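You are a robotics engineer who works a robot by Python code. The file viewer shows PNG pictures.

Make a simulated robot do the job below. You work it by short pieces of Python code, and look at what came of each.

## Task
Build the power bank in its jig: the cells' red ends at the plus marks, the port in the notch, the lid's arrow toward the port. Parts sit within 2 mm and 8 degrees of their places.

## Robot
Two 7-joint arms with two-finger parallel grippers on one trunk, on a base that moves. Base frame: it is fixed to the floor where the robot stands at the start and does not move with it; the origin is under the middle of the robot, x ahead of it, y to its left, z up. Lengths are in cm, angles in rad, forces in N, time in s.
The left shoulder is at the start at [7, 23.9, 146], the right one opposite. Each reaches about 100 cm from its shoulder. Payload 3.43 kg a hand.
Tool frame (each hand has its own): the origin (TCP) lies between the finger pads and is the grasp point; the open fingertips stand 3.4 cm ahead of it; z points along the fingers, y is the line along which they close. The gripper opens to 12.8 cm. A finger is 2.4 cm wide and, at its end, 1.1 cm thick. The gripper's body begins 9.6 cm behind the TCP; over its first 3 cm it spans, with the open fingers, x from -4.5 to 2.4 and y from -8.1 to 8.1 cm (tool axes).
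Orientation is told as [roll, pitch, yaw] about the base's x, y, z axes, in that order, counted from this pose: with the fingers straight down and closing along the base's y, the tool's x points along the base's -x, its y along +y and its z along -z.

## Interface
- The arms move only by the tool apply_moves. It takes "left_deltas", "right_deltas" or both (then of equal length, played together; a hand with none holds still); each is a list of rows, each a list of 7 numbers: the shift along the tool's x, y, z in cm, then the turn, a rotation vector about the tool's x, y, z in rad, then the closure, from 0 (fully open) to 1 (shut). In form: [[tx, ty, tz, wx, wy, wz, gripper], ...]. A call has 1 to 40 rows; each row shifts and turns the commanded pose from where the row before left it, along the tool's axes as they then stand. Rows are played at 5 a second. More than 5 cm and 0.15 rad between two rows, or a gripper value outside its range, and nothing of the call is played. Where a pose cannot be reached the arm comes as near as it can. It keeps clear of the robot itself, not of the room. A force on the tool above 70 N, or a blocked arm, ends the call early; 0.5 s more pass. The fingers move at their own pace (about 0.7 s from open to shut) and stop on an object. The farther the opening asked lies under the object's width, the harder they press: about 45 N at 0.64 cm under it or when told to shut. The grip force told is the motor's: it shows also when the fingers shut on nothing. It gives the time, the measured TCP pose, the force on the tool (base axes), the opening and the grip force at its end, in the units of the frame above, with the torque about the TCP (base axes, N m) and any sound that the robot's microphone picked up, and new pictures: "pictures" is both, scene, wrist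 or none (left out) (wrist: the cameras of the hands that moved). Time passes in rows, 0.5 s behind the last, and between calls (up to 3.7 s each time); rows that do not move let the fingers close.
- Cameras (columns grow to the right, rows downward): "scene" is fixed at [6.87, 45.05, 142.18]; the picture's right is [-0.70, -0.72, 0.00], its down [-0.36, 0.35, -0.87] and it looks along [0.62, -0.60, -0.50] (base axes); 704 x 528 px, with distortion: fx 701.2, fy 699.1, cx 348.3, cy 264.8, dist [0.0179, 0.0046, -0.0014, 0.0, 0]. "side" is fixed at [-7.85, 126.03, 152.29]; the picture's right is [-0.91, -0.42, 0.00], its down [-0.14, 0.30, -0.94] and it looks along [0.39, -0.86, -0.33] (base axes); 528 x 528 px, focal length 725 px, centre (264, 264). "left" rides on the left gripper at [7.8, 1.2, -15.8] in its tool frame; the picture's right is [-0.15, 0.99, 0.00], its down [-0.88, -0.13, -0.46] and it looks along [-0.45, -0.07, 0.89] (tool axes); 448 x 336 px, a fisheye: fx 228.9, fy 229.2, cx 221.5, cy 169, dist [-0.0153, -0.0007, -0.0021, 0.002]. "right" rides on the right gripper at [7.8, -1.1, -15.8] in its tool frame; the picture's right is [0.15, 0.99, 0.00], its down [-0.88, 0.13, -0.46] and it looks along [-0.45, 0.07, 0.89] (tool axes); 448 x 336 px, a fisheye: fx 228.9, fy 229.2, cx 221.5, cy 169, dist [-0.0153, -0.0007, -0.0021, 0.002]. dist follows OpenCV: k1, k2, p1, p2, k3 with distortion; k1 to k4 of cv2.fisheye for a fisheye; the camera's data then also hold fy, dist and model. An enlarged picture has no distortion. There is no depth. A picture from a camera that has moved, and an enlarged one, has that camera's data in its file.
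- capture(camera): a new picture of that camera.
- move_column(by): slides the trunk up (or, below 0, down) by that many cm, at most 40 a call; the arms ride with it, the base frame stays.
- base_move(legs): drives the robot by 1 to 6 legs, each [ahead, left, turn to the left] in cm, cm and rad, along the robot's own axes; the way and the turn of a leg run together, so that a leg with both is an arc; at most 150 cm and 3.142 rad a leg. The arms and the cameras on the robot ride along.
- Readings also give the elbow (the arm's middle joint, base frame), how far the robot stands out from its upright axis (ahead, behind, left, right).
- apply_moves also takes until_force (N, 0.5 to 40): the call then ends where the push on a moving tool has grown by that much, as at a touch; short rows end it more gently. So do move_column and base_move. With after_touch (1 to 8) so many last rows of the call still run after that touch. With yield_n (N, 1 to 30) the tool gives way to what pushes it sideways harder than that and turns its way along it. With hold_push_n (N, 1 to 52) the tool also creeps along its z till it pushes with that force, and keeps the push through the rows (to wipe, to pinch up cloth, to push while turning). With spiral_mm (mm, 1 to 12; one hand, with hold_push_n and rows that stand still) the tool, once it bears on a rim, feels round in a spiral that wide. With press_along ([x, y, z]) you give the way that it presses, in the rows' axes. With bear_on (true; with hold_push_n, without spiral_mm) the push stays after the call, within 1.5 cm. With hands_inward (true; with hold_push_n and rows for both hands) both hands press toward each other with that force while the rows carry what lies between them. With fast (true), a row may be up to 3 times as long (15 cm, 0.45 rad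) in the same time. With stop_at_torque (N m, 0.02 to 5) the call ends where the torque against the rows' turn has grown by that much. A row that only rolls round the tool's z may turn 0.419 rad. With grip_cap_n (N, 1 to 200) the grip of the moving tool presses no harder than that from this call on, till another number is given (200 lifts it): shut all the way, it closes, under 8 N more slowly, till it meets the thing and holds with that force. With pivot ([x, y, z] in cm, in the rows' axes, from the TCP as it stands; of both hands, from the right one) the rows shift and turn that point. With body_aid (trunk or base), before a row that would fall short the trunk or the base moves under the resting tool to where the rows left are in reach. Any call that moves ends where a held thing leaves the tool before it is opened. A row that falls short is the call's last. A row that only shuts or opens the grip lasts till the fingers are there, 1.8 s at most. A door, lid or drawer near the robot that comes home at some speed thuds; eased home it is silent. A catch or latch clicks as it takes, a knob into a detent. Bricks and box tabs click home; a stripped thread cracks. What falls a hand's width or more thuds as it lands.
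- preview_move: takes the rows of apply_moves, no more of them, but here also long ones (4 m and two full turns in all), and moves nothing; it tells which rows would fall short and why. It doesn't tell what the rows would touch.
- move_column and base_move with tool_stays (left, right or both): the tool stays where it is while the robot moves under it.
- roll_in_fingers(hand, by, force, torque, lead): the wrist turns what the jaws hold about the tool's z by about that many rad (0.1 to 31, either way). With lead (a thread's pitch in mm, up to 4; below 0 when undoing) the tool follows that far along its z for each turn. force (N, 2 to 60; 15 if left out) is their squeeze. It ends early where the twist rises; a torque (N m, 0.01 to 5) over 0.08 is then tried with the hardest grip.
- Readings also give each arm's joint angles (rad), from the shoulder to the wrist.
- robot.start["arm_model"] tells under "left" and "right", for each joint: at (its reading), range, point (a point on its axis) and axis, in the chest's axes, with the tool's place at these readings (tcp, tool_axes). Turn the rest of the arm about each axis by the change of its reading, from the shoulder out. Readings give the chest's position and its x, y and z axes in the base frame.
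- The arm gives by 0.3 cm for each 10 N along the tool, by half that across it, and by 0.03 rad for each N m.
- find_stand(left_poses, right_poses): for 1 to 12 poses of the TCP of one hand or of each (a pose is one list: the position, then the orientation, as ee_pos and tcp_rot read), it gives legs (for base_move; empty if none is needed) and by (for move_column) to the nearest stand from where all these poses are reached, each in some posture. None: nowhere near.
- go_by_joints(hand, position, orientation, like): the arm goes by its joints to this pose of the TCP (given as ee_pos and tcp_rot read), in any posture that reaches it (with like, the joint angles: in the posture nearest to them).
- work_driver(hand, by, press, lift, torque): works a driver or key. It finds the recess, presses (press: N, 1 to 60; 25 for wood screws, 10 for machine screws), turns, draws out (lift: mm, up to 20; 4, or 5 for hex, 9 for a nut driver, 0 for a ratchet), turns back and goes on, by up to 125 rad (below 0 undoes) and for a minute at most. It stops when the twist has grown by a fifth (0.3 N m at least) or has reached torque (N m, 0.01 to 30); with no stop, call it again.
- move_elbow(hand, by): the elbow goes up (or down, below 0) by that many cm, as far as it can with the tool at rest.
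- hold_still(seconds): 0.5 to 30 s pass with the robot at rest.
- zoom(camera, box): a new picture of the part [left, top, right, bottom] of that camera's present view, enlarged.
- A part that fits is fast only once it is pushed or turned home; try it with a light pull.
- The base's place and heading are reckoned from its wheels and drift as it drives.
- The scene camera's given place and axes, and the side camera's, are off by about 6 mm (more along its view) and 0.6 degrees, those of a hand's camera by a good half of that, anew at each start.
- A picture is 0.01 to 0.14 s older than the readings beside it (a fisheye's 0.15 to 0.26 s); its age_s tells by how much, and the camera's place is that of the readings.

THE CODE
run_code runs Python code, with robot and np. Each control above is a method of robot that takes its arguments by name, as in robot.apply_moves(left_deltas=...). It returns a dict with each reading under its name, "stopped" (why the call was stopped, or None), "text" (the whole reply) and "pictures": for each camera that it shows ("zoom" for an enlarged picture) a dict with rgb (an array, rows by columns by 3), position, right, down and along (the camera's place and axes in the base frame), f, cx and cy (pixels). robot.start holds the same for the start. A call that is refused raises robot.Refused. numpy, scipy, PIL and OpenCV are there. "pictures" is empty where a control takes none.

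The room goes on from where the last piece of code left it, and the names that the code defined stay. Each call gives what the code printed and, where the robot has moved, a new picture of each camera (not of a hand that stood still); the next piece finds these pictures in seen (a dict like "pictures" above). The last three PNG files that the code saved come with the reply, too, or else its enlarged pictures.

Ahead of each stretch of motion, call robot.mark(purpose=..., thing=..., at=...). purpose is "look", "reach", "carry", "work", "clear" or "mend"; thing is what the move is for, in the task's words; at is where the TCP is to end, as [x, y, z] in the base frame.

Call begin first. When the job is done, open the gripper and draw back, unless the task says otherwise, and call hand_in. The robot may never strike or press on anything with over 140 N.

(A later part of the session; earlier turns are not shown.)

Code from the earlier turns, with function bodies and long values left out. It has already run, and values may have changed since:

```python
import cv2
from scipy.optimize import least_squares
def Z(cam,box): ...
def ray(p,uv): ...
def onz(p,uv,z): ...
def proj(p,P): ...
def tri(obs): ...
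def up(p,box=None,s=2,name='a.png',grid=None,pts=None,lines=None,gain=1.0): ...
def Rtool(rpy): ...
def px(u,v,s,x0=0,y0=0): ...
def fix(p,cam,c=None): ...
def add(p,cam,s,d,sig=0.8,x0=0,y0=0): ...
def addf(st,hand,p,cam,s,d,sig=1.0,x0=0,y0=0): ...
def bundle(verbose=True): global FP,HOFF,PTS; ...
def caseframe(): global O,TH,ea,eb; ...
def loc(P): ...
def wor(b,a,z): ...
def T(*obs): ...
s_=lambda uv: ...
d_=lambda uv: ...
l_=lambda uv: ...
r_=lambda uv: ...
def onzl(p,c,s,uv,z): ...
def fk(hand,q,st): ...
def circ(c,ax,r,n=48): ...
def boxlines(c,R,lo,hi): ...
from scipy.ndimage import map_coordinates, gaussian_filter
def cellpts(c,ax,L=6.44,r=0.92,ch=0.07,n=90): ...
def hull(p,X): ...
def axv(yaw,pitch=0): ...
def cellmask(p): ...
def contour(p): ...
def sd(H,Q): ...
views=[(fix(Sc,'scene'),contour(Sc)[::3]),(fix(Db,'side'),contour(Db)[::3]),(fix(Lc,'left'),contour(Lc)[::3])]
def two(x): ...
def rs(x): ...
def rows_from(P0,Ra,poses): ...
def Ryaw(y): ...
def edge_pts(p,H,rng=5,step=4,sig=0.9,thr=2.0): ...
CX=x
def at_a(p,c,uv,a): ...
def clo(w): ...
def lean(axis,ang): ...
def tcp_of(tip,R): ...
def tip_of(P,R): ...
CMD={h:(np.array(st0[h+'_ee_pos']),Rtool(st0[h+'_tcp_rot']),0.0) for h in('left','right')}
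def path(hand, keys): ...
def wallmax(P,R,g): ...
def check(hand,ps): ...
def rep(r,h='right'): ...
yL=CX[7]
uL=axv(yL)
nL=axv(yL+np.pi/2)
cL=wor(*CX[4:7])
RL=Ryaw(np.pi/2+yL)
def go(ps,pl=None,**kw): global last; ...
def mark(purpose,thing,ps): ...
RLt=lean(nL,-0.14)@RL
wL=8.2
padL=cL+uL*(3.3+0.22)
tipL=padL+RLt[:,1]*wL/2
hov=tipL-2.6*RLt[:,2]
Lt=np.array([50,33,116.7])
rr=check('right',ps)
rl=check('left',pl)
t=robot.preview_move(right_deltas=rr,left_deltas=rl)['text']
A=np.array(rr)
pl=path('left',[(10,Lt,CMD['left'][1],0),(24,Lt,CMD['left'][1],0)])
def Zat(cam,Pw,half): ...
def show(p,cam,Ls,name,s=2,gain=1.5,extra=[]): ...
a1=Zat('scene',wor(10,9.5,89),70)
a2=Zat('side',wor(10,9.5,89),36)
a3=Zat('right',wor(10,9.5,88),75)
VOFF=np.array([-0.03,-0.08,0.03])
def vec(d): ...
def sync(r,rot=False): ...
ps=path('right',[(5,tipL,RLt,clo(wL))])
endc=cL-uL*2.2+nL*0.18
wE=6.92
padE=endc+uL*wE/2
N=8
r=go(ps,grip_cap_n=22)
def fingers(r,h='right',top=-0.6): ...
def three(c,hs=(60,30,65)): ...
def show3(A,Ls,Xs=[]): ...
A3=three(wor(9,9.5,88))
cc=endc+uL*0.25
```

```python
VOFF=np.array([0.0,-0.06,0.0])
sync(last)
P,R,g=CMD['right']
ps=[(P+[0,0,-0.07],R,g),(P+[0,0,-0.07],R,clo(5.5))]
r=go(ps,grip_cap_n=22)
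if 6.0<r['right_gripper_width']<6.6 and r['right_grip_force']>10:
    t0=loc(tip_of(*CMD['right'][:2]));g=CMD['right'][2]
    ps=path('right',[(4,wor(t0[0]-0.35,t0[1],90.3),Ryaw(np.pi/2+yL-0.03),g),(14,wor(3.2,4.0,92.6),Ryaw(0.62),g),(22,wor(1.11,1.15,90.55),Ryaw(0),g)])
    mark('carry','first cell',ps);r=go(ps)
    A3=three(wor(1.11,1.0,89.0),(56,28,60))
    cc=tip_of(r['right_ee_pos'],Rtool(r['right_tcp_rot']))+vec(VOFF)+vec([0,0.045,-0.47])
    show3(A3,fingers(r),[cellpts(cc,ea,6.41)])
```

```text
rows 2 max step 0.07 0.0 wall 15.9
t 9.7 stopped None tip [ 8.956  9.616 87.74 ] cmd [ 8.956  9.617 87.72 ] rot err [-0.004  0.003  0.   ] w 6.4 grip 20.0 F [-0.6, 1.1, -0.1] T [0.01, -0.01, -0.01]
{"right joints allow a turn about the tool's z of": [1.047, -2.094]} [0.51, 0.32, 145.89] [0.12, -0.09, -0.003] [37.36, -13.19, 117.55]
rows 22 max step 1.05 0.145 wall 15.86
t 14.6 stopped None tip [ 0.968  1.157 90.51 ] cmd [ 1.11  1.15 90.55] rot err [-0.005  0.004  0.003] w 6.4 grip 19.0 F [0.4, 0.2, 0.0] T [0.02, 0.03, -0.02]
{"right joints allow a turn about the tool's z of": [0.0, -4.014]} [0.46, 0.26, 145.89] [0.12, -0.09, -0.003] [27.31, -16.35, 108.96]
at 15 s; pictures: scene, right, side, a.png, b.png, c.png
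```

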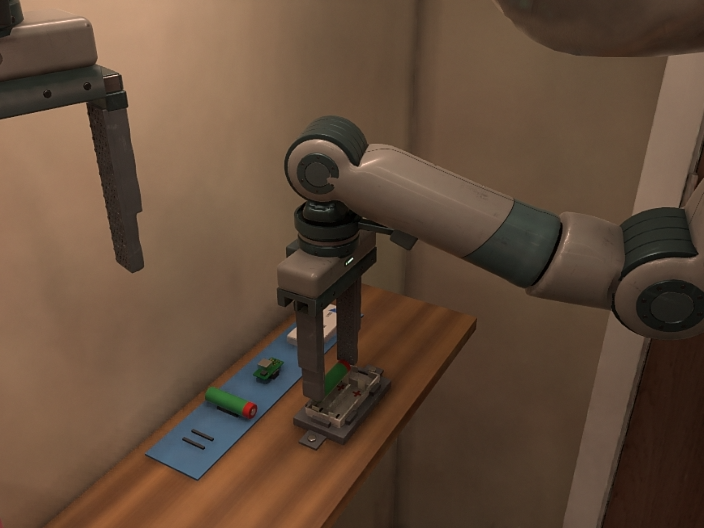

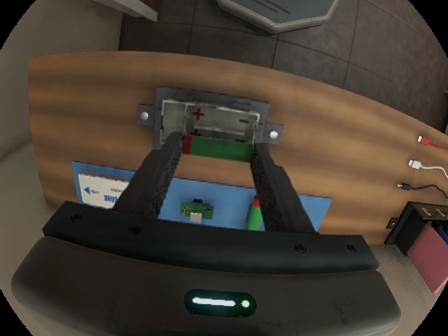

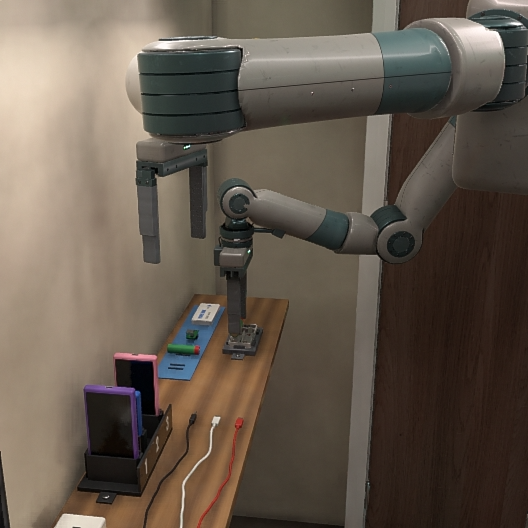

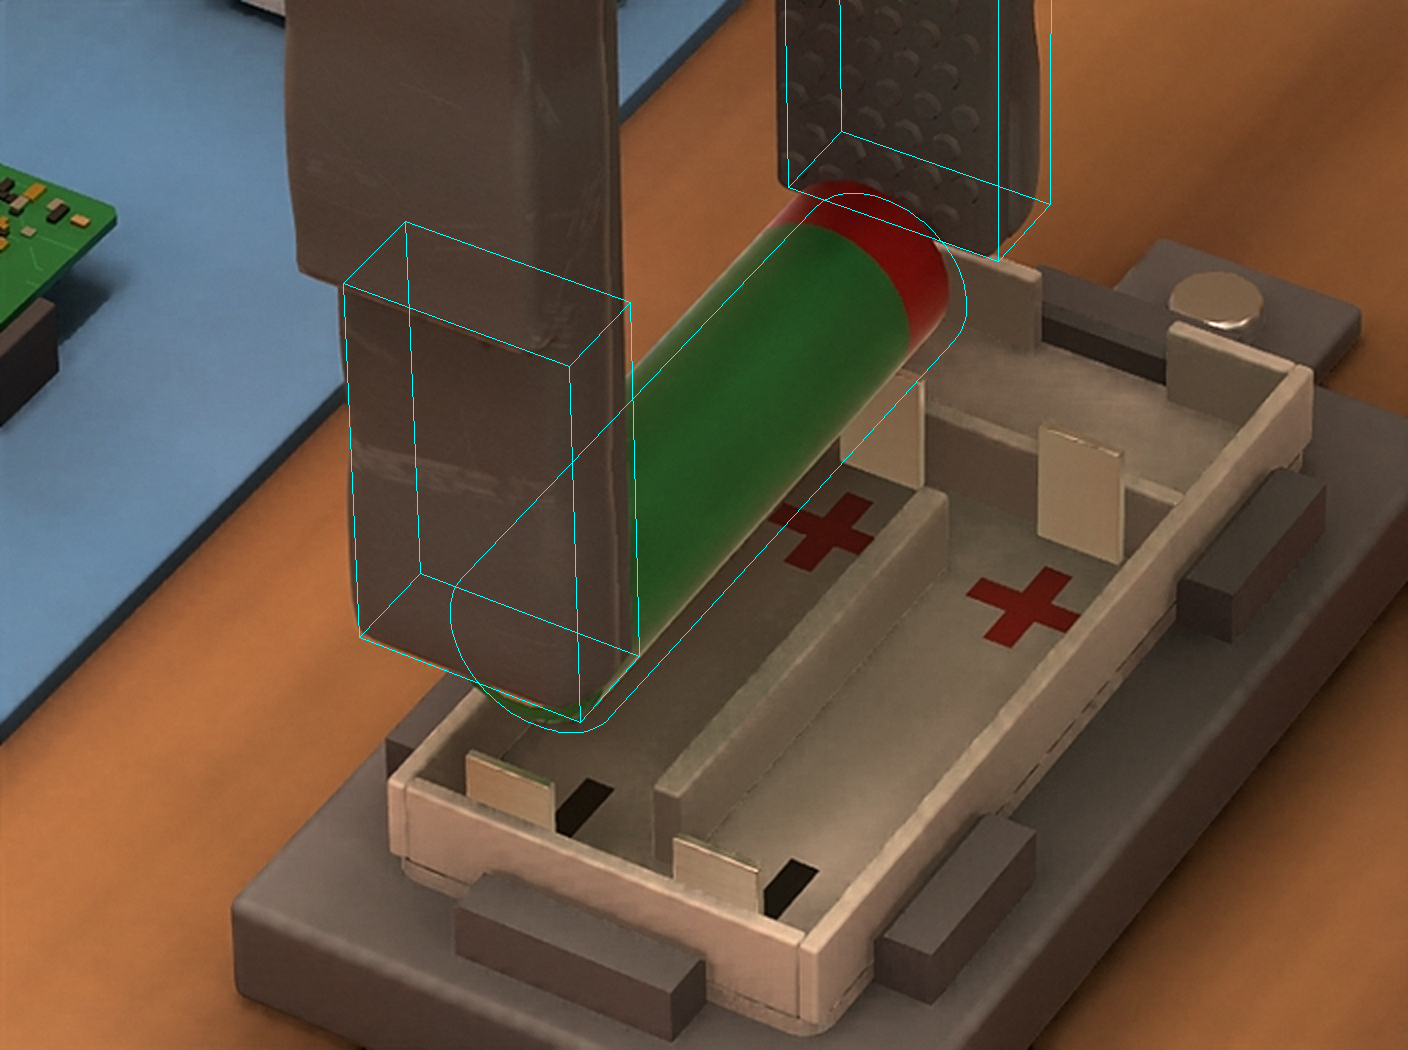

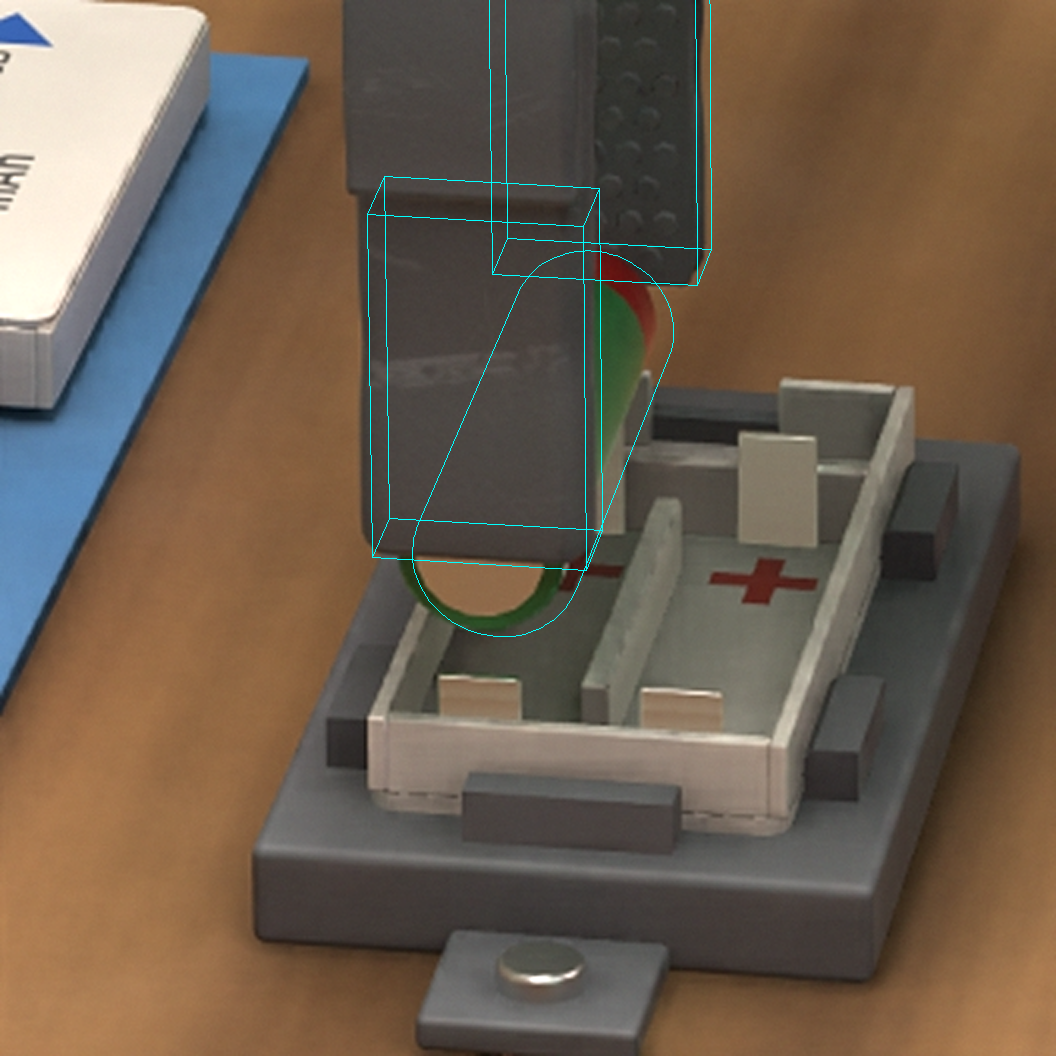

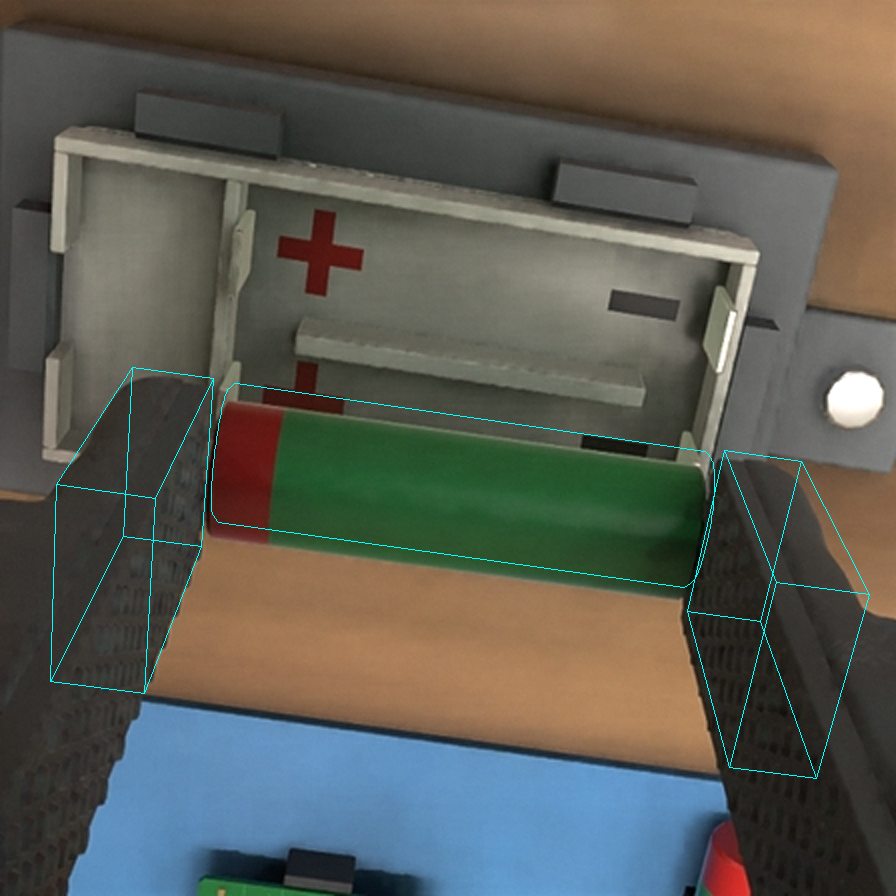

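```python
H1=A3[2]
up(H1,box=[10,50,210,290],s=6,name='a.png',gain=1.7,grid=20);up(H1,box=[270,100,448,320],s=6,name='b.png',gain=1.7,grid=20)
```

```text
at 15 s; pictures: a.png, b.png
```

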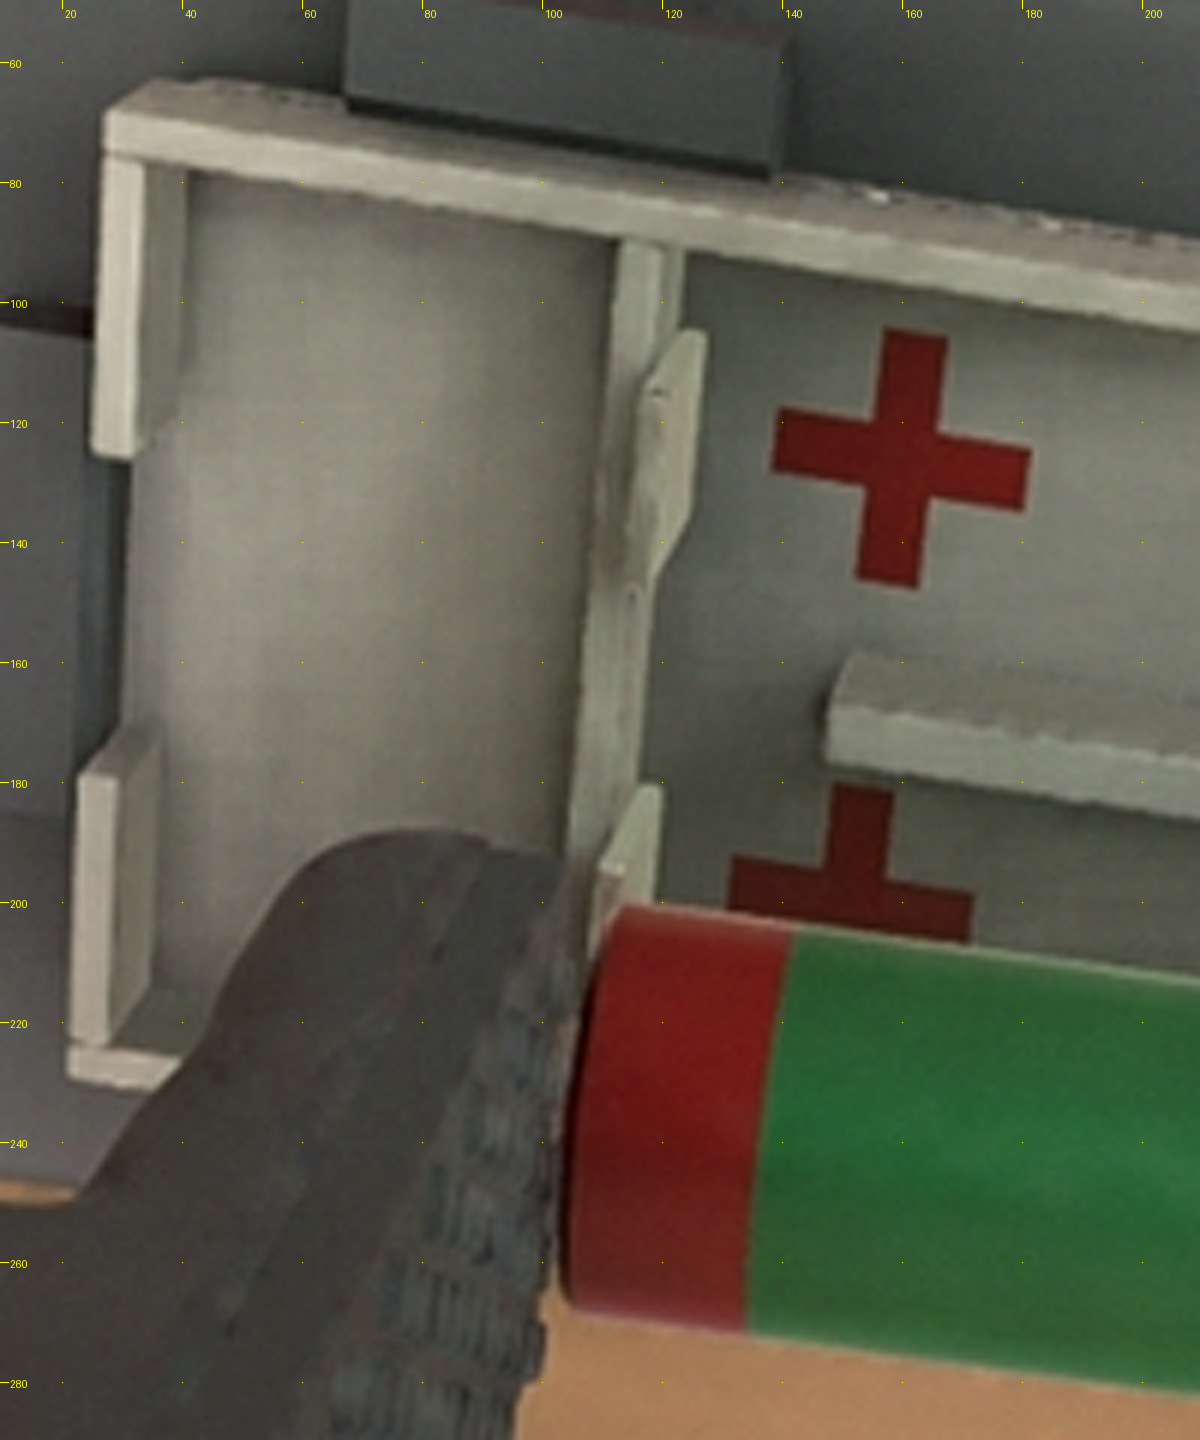

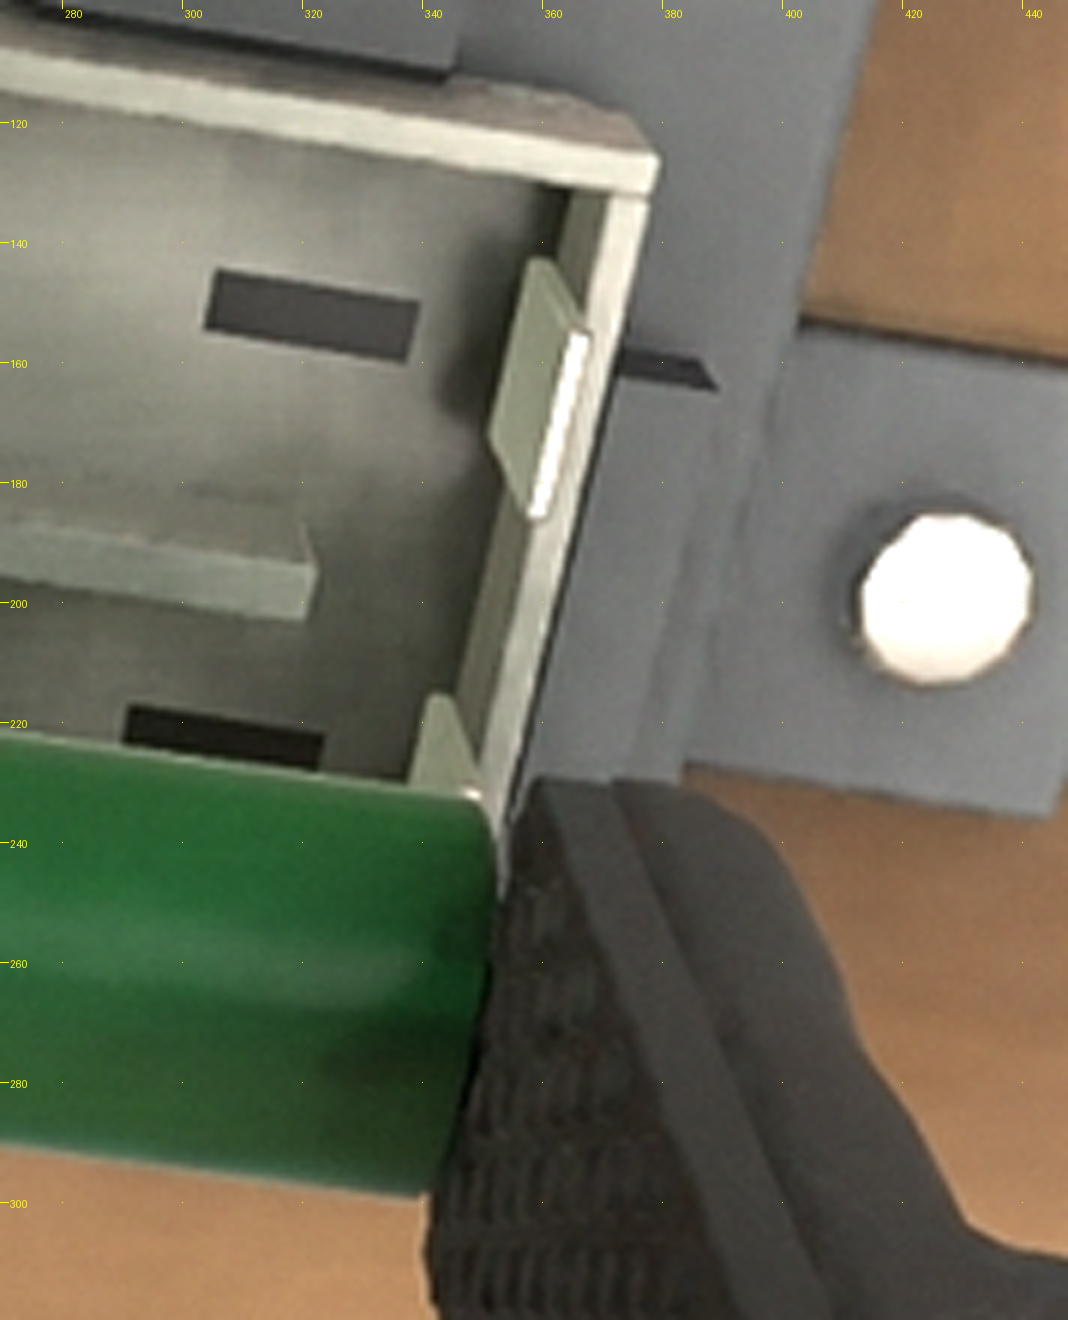

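```python
def pnp(p,cam,pairs,sp=0.15,sr=0.006):
    q=fix(p,cam);X=np.array([a for a,b in pairs]);U=np.array([b for a,b in pairs])
    s=least_squares(lambda x:np.r_[((proj(fix(q,cam,x),X)-U)/0.5).ravel(),x[:3]/sp,x[3:]/sr],np.zeros(6),x_scale=[1,1,1,.05,.05,.05])
    q2=fix(q,cam,s.x);print('pnp shift',loc(q2['position'])-loc(q['position']),s.x[3:],'res',(s.fun[:-6]*0.5).round(1));return q2
pa=lambda u,v:px(u,v,6,10,50);pb=lambda u,v:px(u,v,6,270,100)
H1f=pnp(H1,'right',[(PTS['A'],pa(65,1078)),(PTS['B'],pa(104,110)),(PTS['C'],pb(661,155)),(PTS['p2'],pa(901,459)),(PTS['m2a'],pb(203,330)),(PTS['m2b'],pb(217,268)),(PTS['m1b'],pb(128,703)),(PTS['bn'],pb(947,598))])
for n,uv,z in[('minus tab top in',pb(567,333),88.73),('minus tab top in2',pb(528,518),88.73),('minus tab top out',pb(590,335),88.73),('minus bot',pb(527,258),87.43),('minus bot',pb(487,433),87.43),('minus1 bot',pb(426,694),87.43),('plus bot',pa(708,332),87.43),('plus bot',pa(690,525),87.43),('plus1 bot',pa(662,787),87.43),('plus1 top',pa(624,864),88.73),('cross bay side',pa(619,241),88.28),('cross bay side',pa(569,830),88.28),('end in',pa(144,163),88.28),('notch',pa(134,459),88.28),('notch',pa(117,775),88.28),('end in',pa(108,1047),88.28),('minus wall in',pb(610,195),88.28),('div',pa(829,703),88.28),('div',pa(825,760),88.28)]:
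    print(n,loc(onz(H1f,uv,z)))
def occl(p,r):
    P=np.array(r['right_ee_pos'])+vec(VOFF);R=Rtool(r['right_tcp_rot']);w=r['right_gripper_width']/2
    return [(P,R,np.array(lo),np.array(hi)) for lo,hi in(([-1.4,w-0.12,-12],[1.4,w+1.3,3.55]),([-1.4,-w-1.3,-12],[1.4,-w+0.12,3.55]),([-1.45,w,-12],[1.45,w+1.85,-0.7]),([-1.45,-w-1.85,-12],[1.45,-w,-0.7]))]
def hidden(p,Q,boxes,depth):
    out=[]
    for q,dm in zip(Q,np.broadcast_to(depth,len(Q))):
        o,d=ray(p,q);h=False
        for P,R,lo,hi in boxes:
            oo=R.T@(o-P);dd=R.T@d;t1=(lo-oo)/dd;t2=(hi-oo)/dd;a=np.minimum(t1,t2).max();b=np.maximum(t1,t2).min()
            if a<b and a<dm: h=True
        out.append(h)
    return np.array(out,bool)
def fitcell(cams,r,x0,others=[],rngs=(6,3,2.5)):
    x=np.array(x0,float);M=lambda x:cellpts(wor(*x[:3]),axv(x[3],x[4]),6.41)
    for rng in rngs:
        V=[]
        for p in cams:
            Q=edge_pts(p,hull(p,M(x)),rng,3);c=wor(*x[:3]);u=axv(x[3],x[4])
            dep=[]
            for q in Q:
                o,d=ray(p,q);S=c+np.linspace(-3.2,3.2,33)[:,None]*u-o;t=S@d;dep.append(t[np.linalg.norm(S-t[:,None]*d,axis=1).argmin()])
            k=~hidden(p,Q,occl(p,r),np.array(dep))
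            for X in others: k&=abs(sd(hull(p,X),Q))>3
            V.append((p,Q[k]))
        s=least_squares(lambda x:np.concatenate([sd(hull(p,M(x)),Q) for p,Q in V]),x,loss='cauchy',f_scale=0.5);x=s.x
    print('cell',x,'res',np.median(abs(s.fun)),[len(Q) for p,Q in V])
    for (p,Q),n in zip(V,'abc'): up(p,s=2,name=n+'.png',gain=1.6,pts=Q,lines=[hull(p,M(x))])
    return x
c1=fitcell([fix(A3[0],'scene'),fix(A3[1],'side'),H1f],last,[1.16,1.14,90.08,np.pi/2,0])
```

```text
pnp shift [ 0.018 -0.02   0.21 ] [-0.001  0.005 -0.006] res [ 0.1 -0.3 -0.8  0.3  0.   0.   0.8  0.4  0.1 -0.7 -0.3 -0.1  0.  -0.1  0.1  0.4]
minus tab top in [-1.524  4.469 88.73 ]
minus tab top in2 [-0.65   4.488 88.73 ]
minus tab top out [-1.532  4.574 88.73 ]
minus bot [-1.535  4.455 87.43 ]
minus bot [-0.668  4.455 87.43 ]
minus1 bot [ 0.683  4.447 87.43 ]
plus bot [-1.557 -2.153 87.43 ]
plus bot [-0.639 -2.153 87.43 ]
plus1 bot [ 0.664 -2.17  87.43 ]
plus1 top [ 0.638 -2.171 88.73 ]
cross bay side [-2.085 -2.492 88.28 ]
cross bay side [ 0.667 -2.493 88.28 ]
end in [-2.09  -4.599 88.28 ]
notch [-0.767 -4.591 88.28 ]
notch [ 0.735 -4.611 88.28 ]
end in [ 2.099 -4.602 88.28 ]
minus wall in [-2.071  4.607 88.28 ]
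div [-0.137 -1.345 88.28 ]
div [ 0.138 -1.335 88.28 ]
cell [ 1.513  0.359 89.529  1.609  0.052] res 0.19162676741227358 [78, 20, 118]
at 15 s; pictures: a.png, b.png, c.png
```

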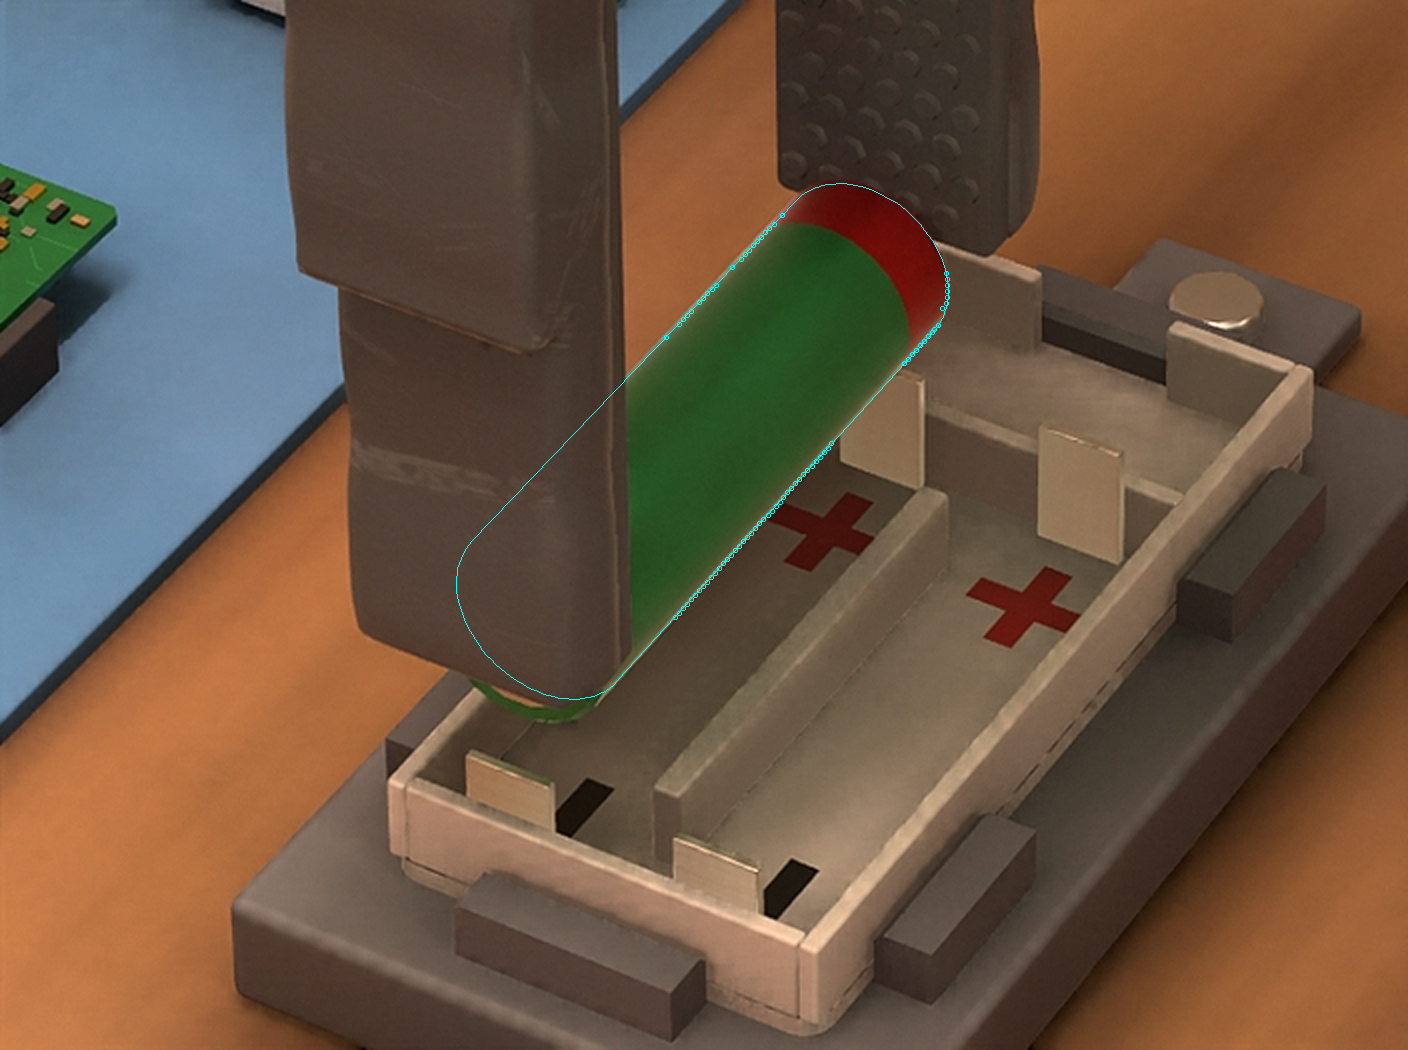

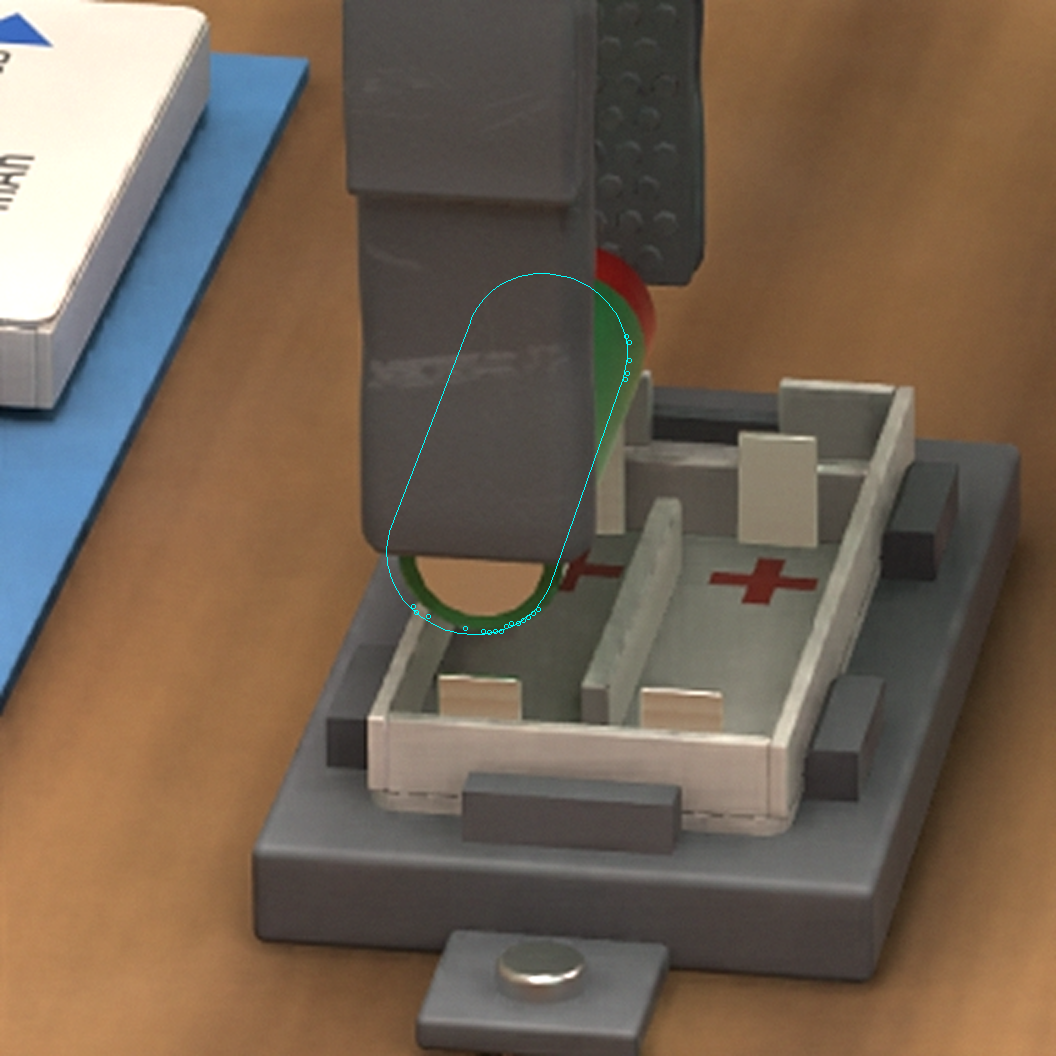

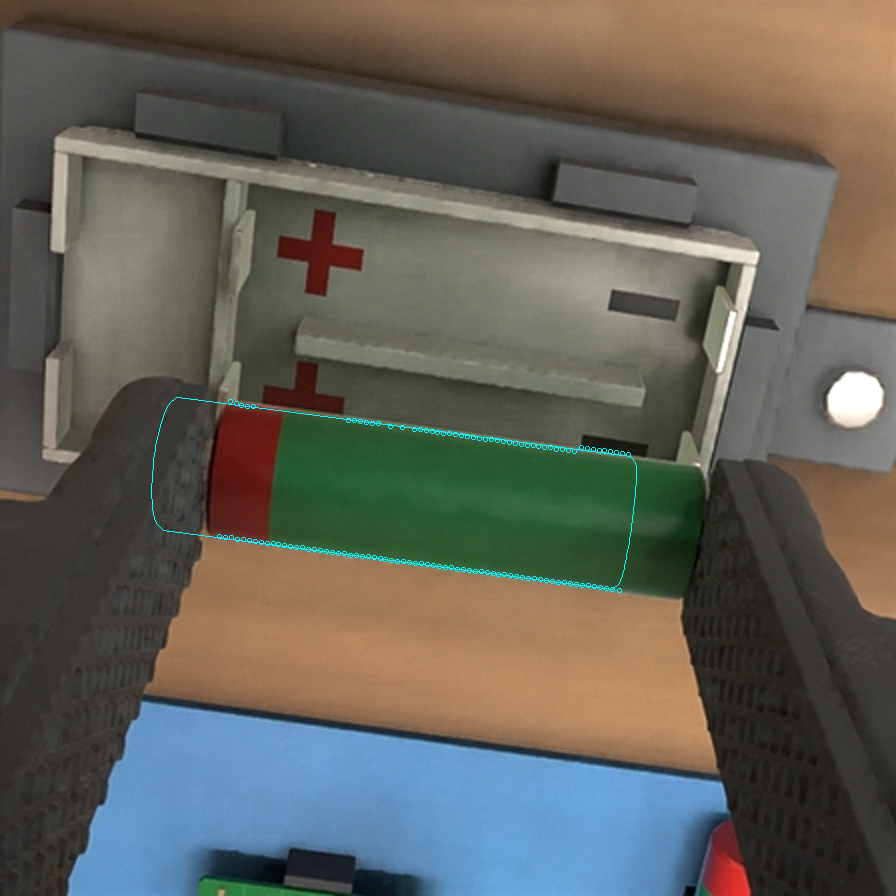

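```python
def ringpts(p):
    im=gaussian_filter(p['rgb'].astype(float),(0.7,0.7,0));r,g,b=im[...,0],im[...,1],im[...,2]
    k=np.ones((7,7),np.uint8)
    near=(cv2.dilate(((r>2.6*g)&(r>1.8*b)).astype(np.uint8),k)>0)&(cv2.dilate(((g>1.5*r)&(g>1.3*b)).astype(np.uint8),k)>0)
    d=gaussian_filter(r-g,0.6);gy,gx=np.gradient(d);m=np.hypot(gx,gy);out=[]
    for v,u in zip(*np.nonzero(near&(m>4))):
        n=np.array([gx[v,u],gy[v,u]])/m[v,u];a,c=[map_coordinates(m,[[v+s*n[1]],[u+s*n[0]]],order=1)[0] for s in(-1,1)]
        if m[v,u]>=max(a,c): out.append(np.array([u,v])+n*0.5*(a-c)/(a-2*m[v,u]+c-1e-9))
    return np.array(out).reshape(-1,2)
def ringres(p,Q,c,u,s): return sd(hull(p,circ(c+u*s,u,0.92,90)),Q)
for p,_ in views:
    Q=ringpts(p)
    for c,u in((wor(*CX[:3]),-axv(CX[3])),(cL,uL)):
        q=Q[abs(ringres(p,Q,c,u,2.4))<5];s=least_squares(lambda s:ringres(p,q,c,u,s[0]),[2.4],loss='cauchy',f_scale=0.5);print(s.x,len(q),end='; ')
RING=2.40
def fitcell(cams,r,x0,others=[],rngs=(4,3,2.5),red=-1):
    x0=np.array(x0,float);x=x0.copy();M=lambda x:cellpts(wor(*x[:3]),axv(x[3],x[4]),6.41)
    RP=[]
    for p in cams:
        Q=ringpts(p);Q=Q[abs(ringres(p,Q,wor(*x[:3]),red*axv(x[3],x[4]),RING))<8] if len(Q) else Q;RP.append(Q)
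    for rng in rngs:
        V=[]
        for p in cams:
            Q=edge_pts(p,hull(p,M(x)),rng,3);c=wor(*x[:3]);u=axv(x[3],x[4]);dep=[]
            for q in Q:
                o,d=ray(p,q);S=c+np.linspace(-3.2,3.2,33)[:,None]*u-o;t=S@d;dep.append(t[np.linalg.norm(S-t[:,None]*d,axis=1).argmin()]-0.6)
            k=~hidden(p,Q,occl(p,r),np.array(dep))
            for X in others: k&=abs(sd(hull(p,X),Q))>3
            V.append((p,Q[k]))
        s=least_squares(lambda x:np.concatenate([sd(hull(p,M(x)),Q) for p,Q in V]+[ringres(p,Q,wor(*x[:3]),red*axv(x[3],x[4]),RING) for p,Q in zip(cams,RP)]),x,loss='soft_l1',f_scale=0.5,bounds=(x0-[.3,.3,.3,.08,.08],x0+[.3,.3,.3,.08,.08]));x=s.x
    print('cell',x,'res',np.median(abs(s.fun)),[len(Q) for p,Q in V],[len(Q) for Q in RP])
    for (p,Q),Q2,n in zip(V,RP,'abc'): up(p,s=2,name=n+'.png',gain=1.6,lines=[hull(p,M(x)),proj(p,circ(wor(*x[:3])+red*RING*axv(x[3],x[4]),axv(x[3],x[4]),0.92))])
    return x
print()
c1=fitcell([fix(A3[0],'scene'),fix(A3[1],'side'),H1f],last,[1.16,1.14,90.08,np.pi/2,0])
```

```text
[2.381] 100; [2.39] 114; [2.378] 76; [2.386] 80; [2.391] 65; [2.365] 65; 
cell [ 1.19   1.155 90.107  1.56  -0.002] res 0.22618902972678256 [79, 41, 71] [92, 38, 74]
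at 15 s; pictures: a.png, b.png, c.png
```

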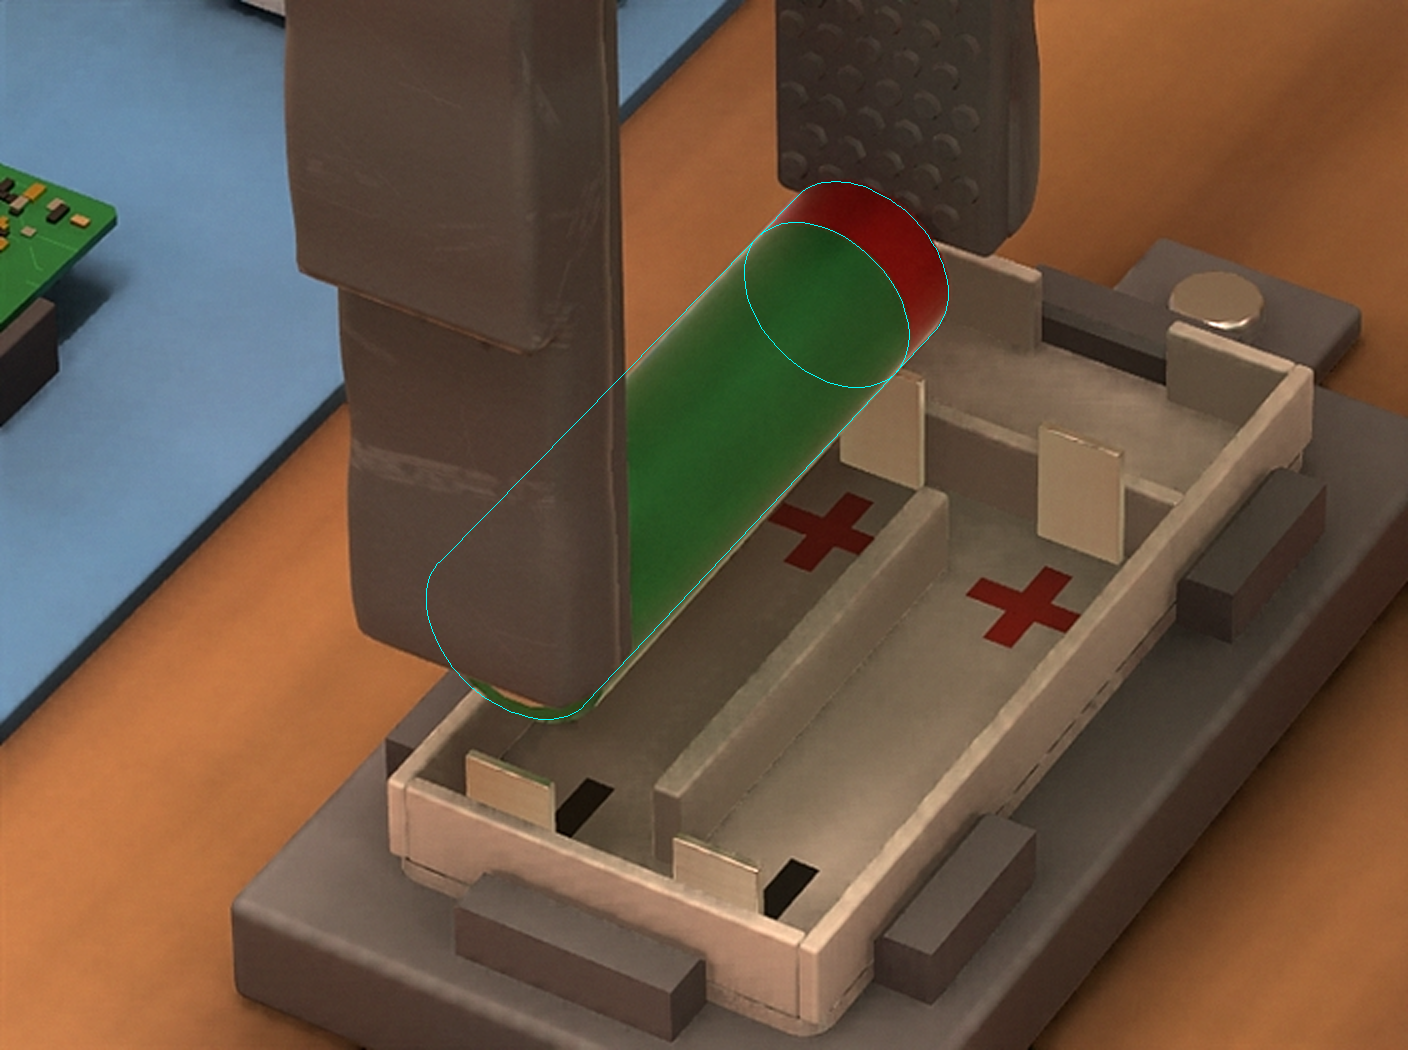

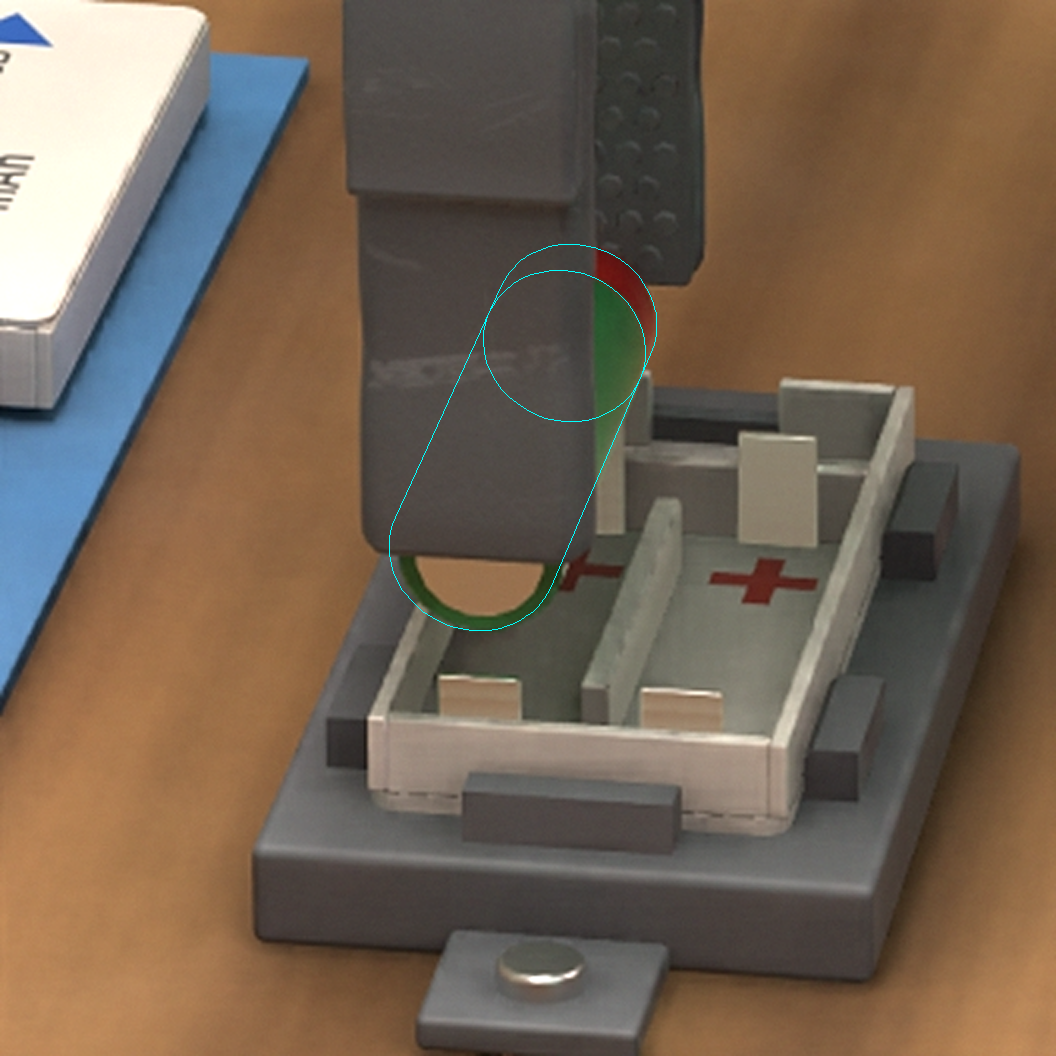

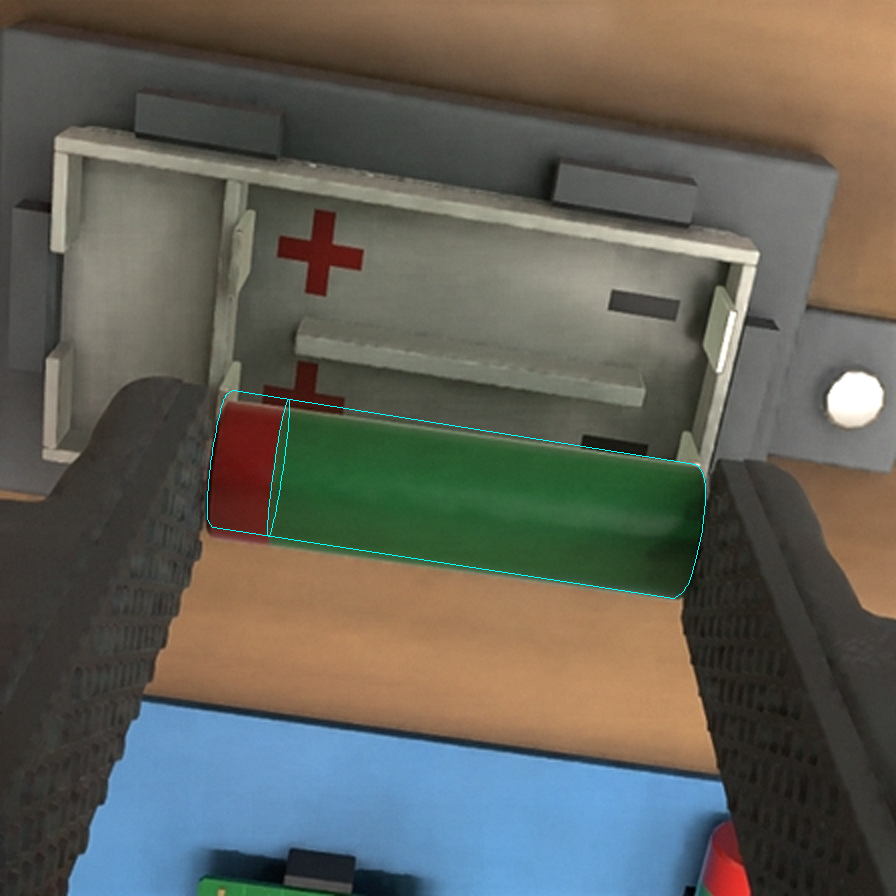

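```python
RING=2.383
A3=three(wor(1.11,1.0,89.0),(56,28,60))
r=robot.capture(camera='scene');print(r['text'])
print(A3[2]['position'],H1['position'],A3[2]['age_s'],A3[2]['cx'],H1['cx'],A3[2]['cy'],H1['cy'])
def track(p0,p1,uvs,win=21):
    g=lambda p:cv2.cvtColor(p['rgb'],cv2.COLOR_RGB2GRAY)
    q,st,_=cv2.calcOpticalFlowPyrLK(g(p0),g(p1),np.float32(uvs)[:,None],None,winSize=(win,win),maxLevel=2);return q[:,0].astype(float)
pairs=[(PTS['A'],pa(65,1078)),(PTS['B'],pa(104,110)),(PTS['C'],pb(661,155)),(PTS['p2'],pa(901,459)),(PTS['m2a'],pb(203,330)),(PTS['m2b'],pb(217,268)),(PTS['bn'],pb(947,598))]
uv=track(H1,A3[2],[b for a,b in pairs],15);print(uv-np.array([b for a,b in pairs]))
H2f=pnp(A3[2],'right',[(a,u) for (a,b),u in zip(pairs,uv)])
c1=fitcell([fix(A3[0],'scene'),fix(A3[1],'side'),H2f],last,c1)
```

```text
taken
[ 47.72  -1.01 109.82] [ 47.72  -1.01 109.82] 0.162 241.6 241.6 320.1 320.1
[[ 0.116 -0.055]
 [ 0.116  0.097]
 [-0.149  0.097]
 [ 0.008  0.017]
 [-0.101  0.04 ]
 [-0.088 -0.138]
 [ 0.026 -1.09 ]]
pnp shift [-0.029 -0.034  0.215] [-0.003  0.005 -0.005] res [ 0.3 -0.2 -0.8  0.4  0.  -0.3  0.8  0.3  0.1 -0.9 -0.3 -0.2 -0.   1. ]
cell [ 1.199  1.132 90.105  1.56  -0.003] res 0.2510212927697353 [73, 40, 80] [95, 38, 79]
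at 15 s; pictures: a.png, b.png, c.png
```

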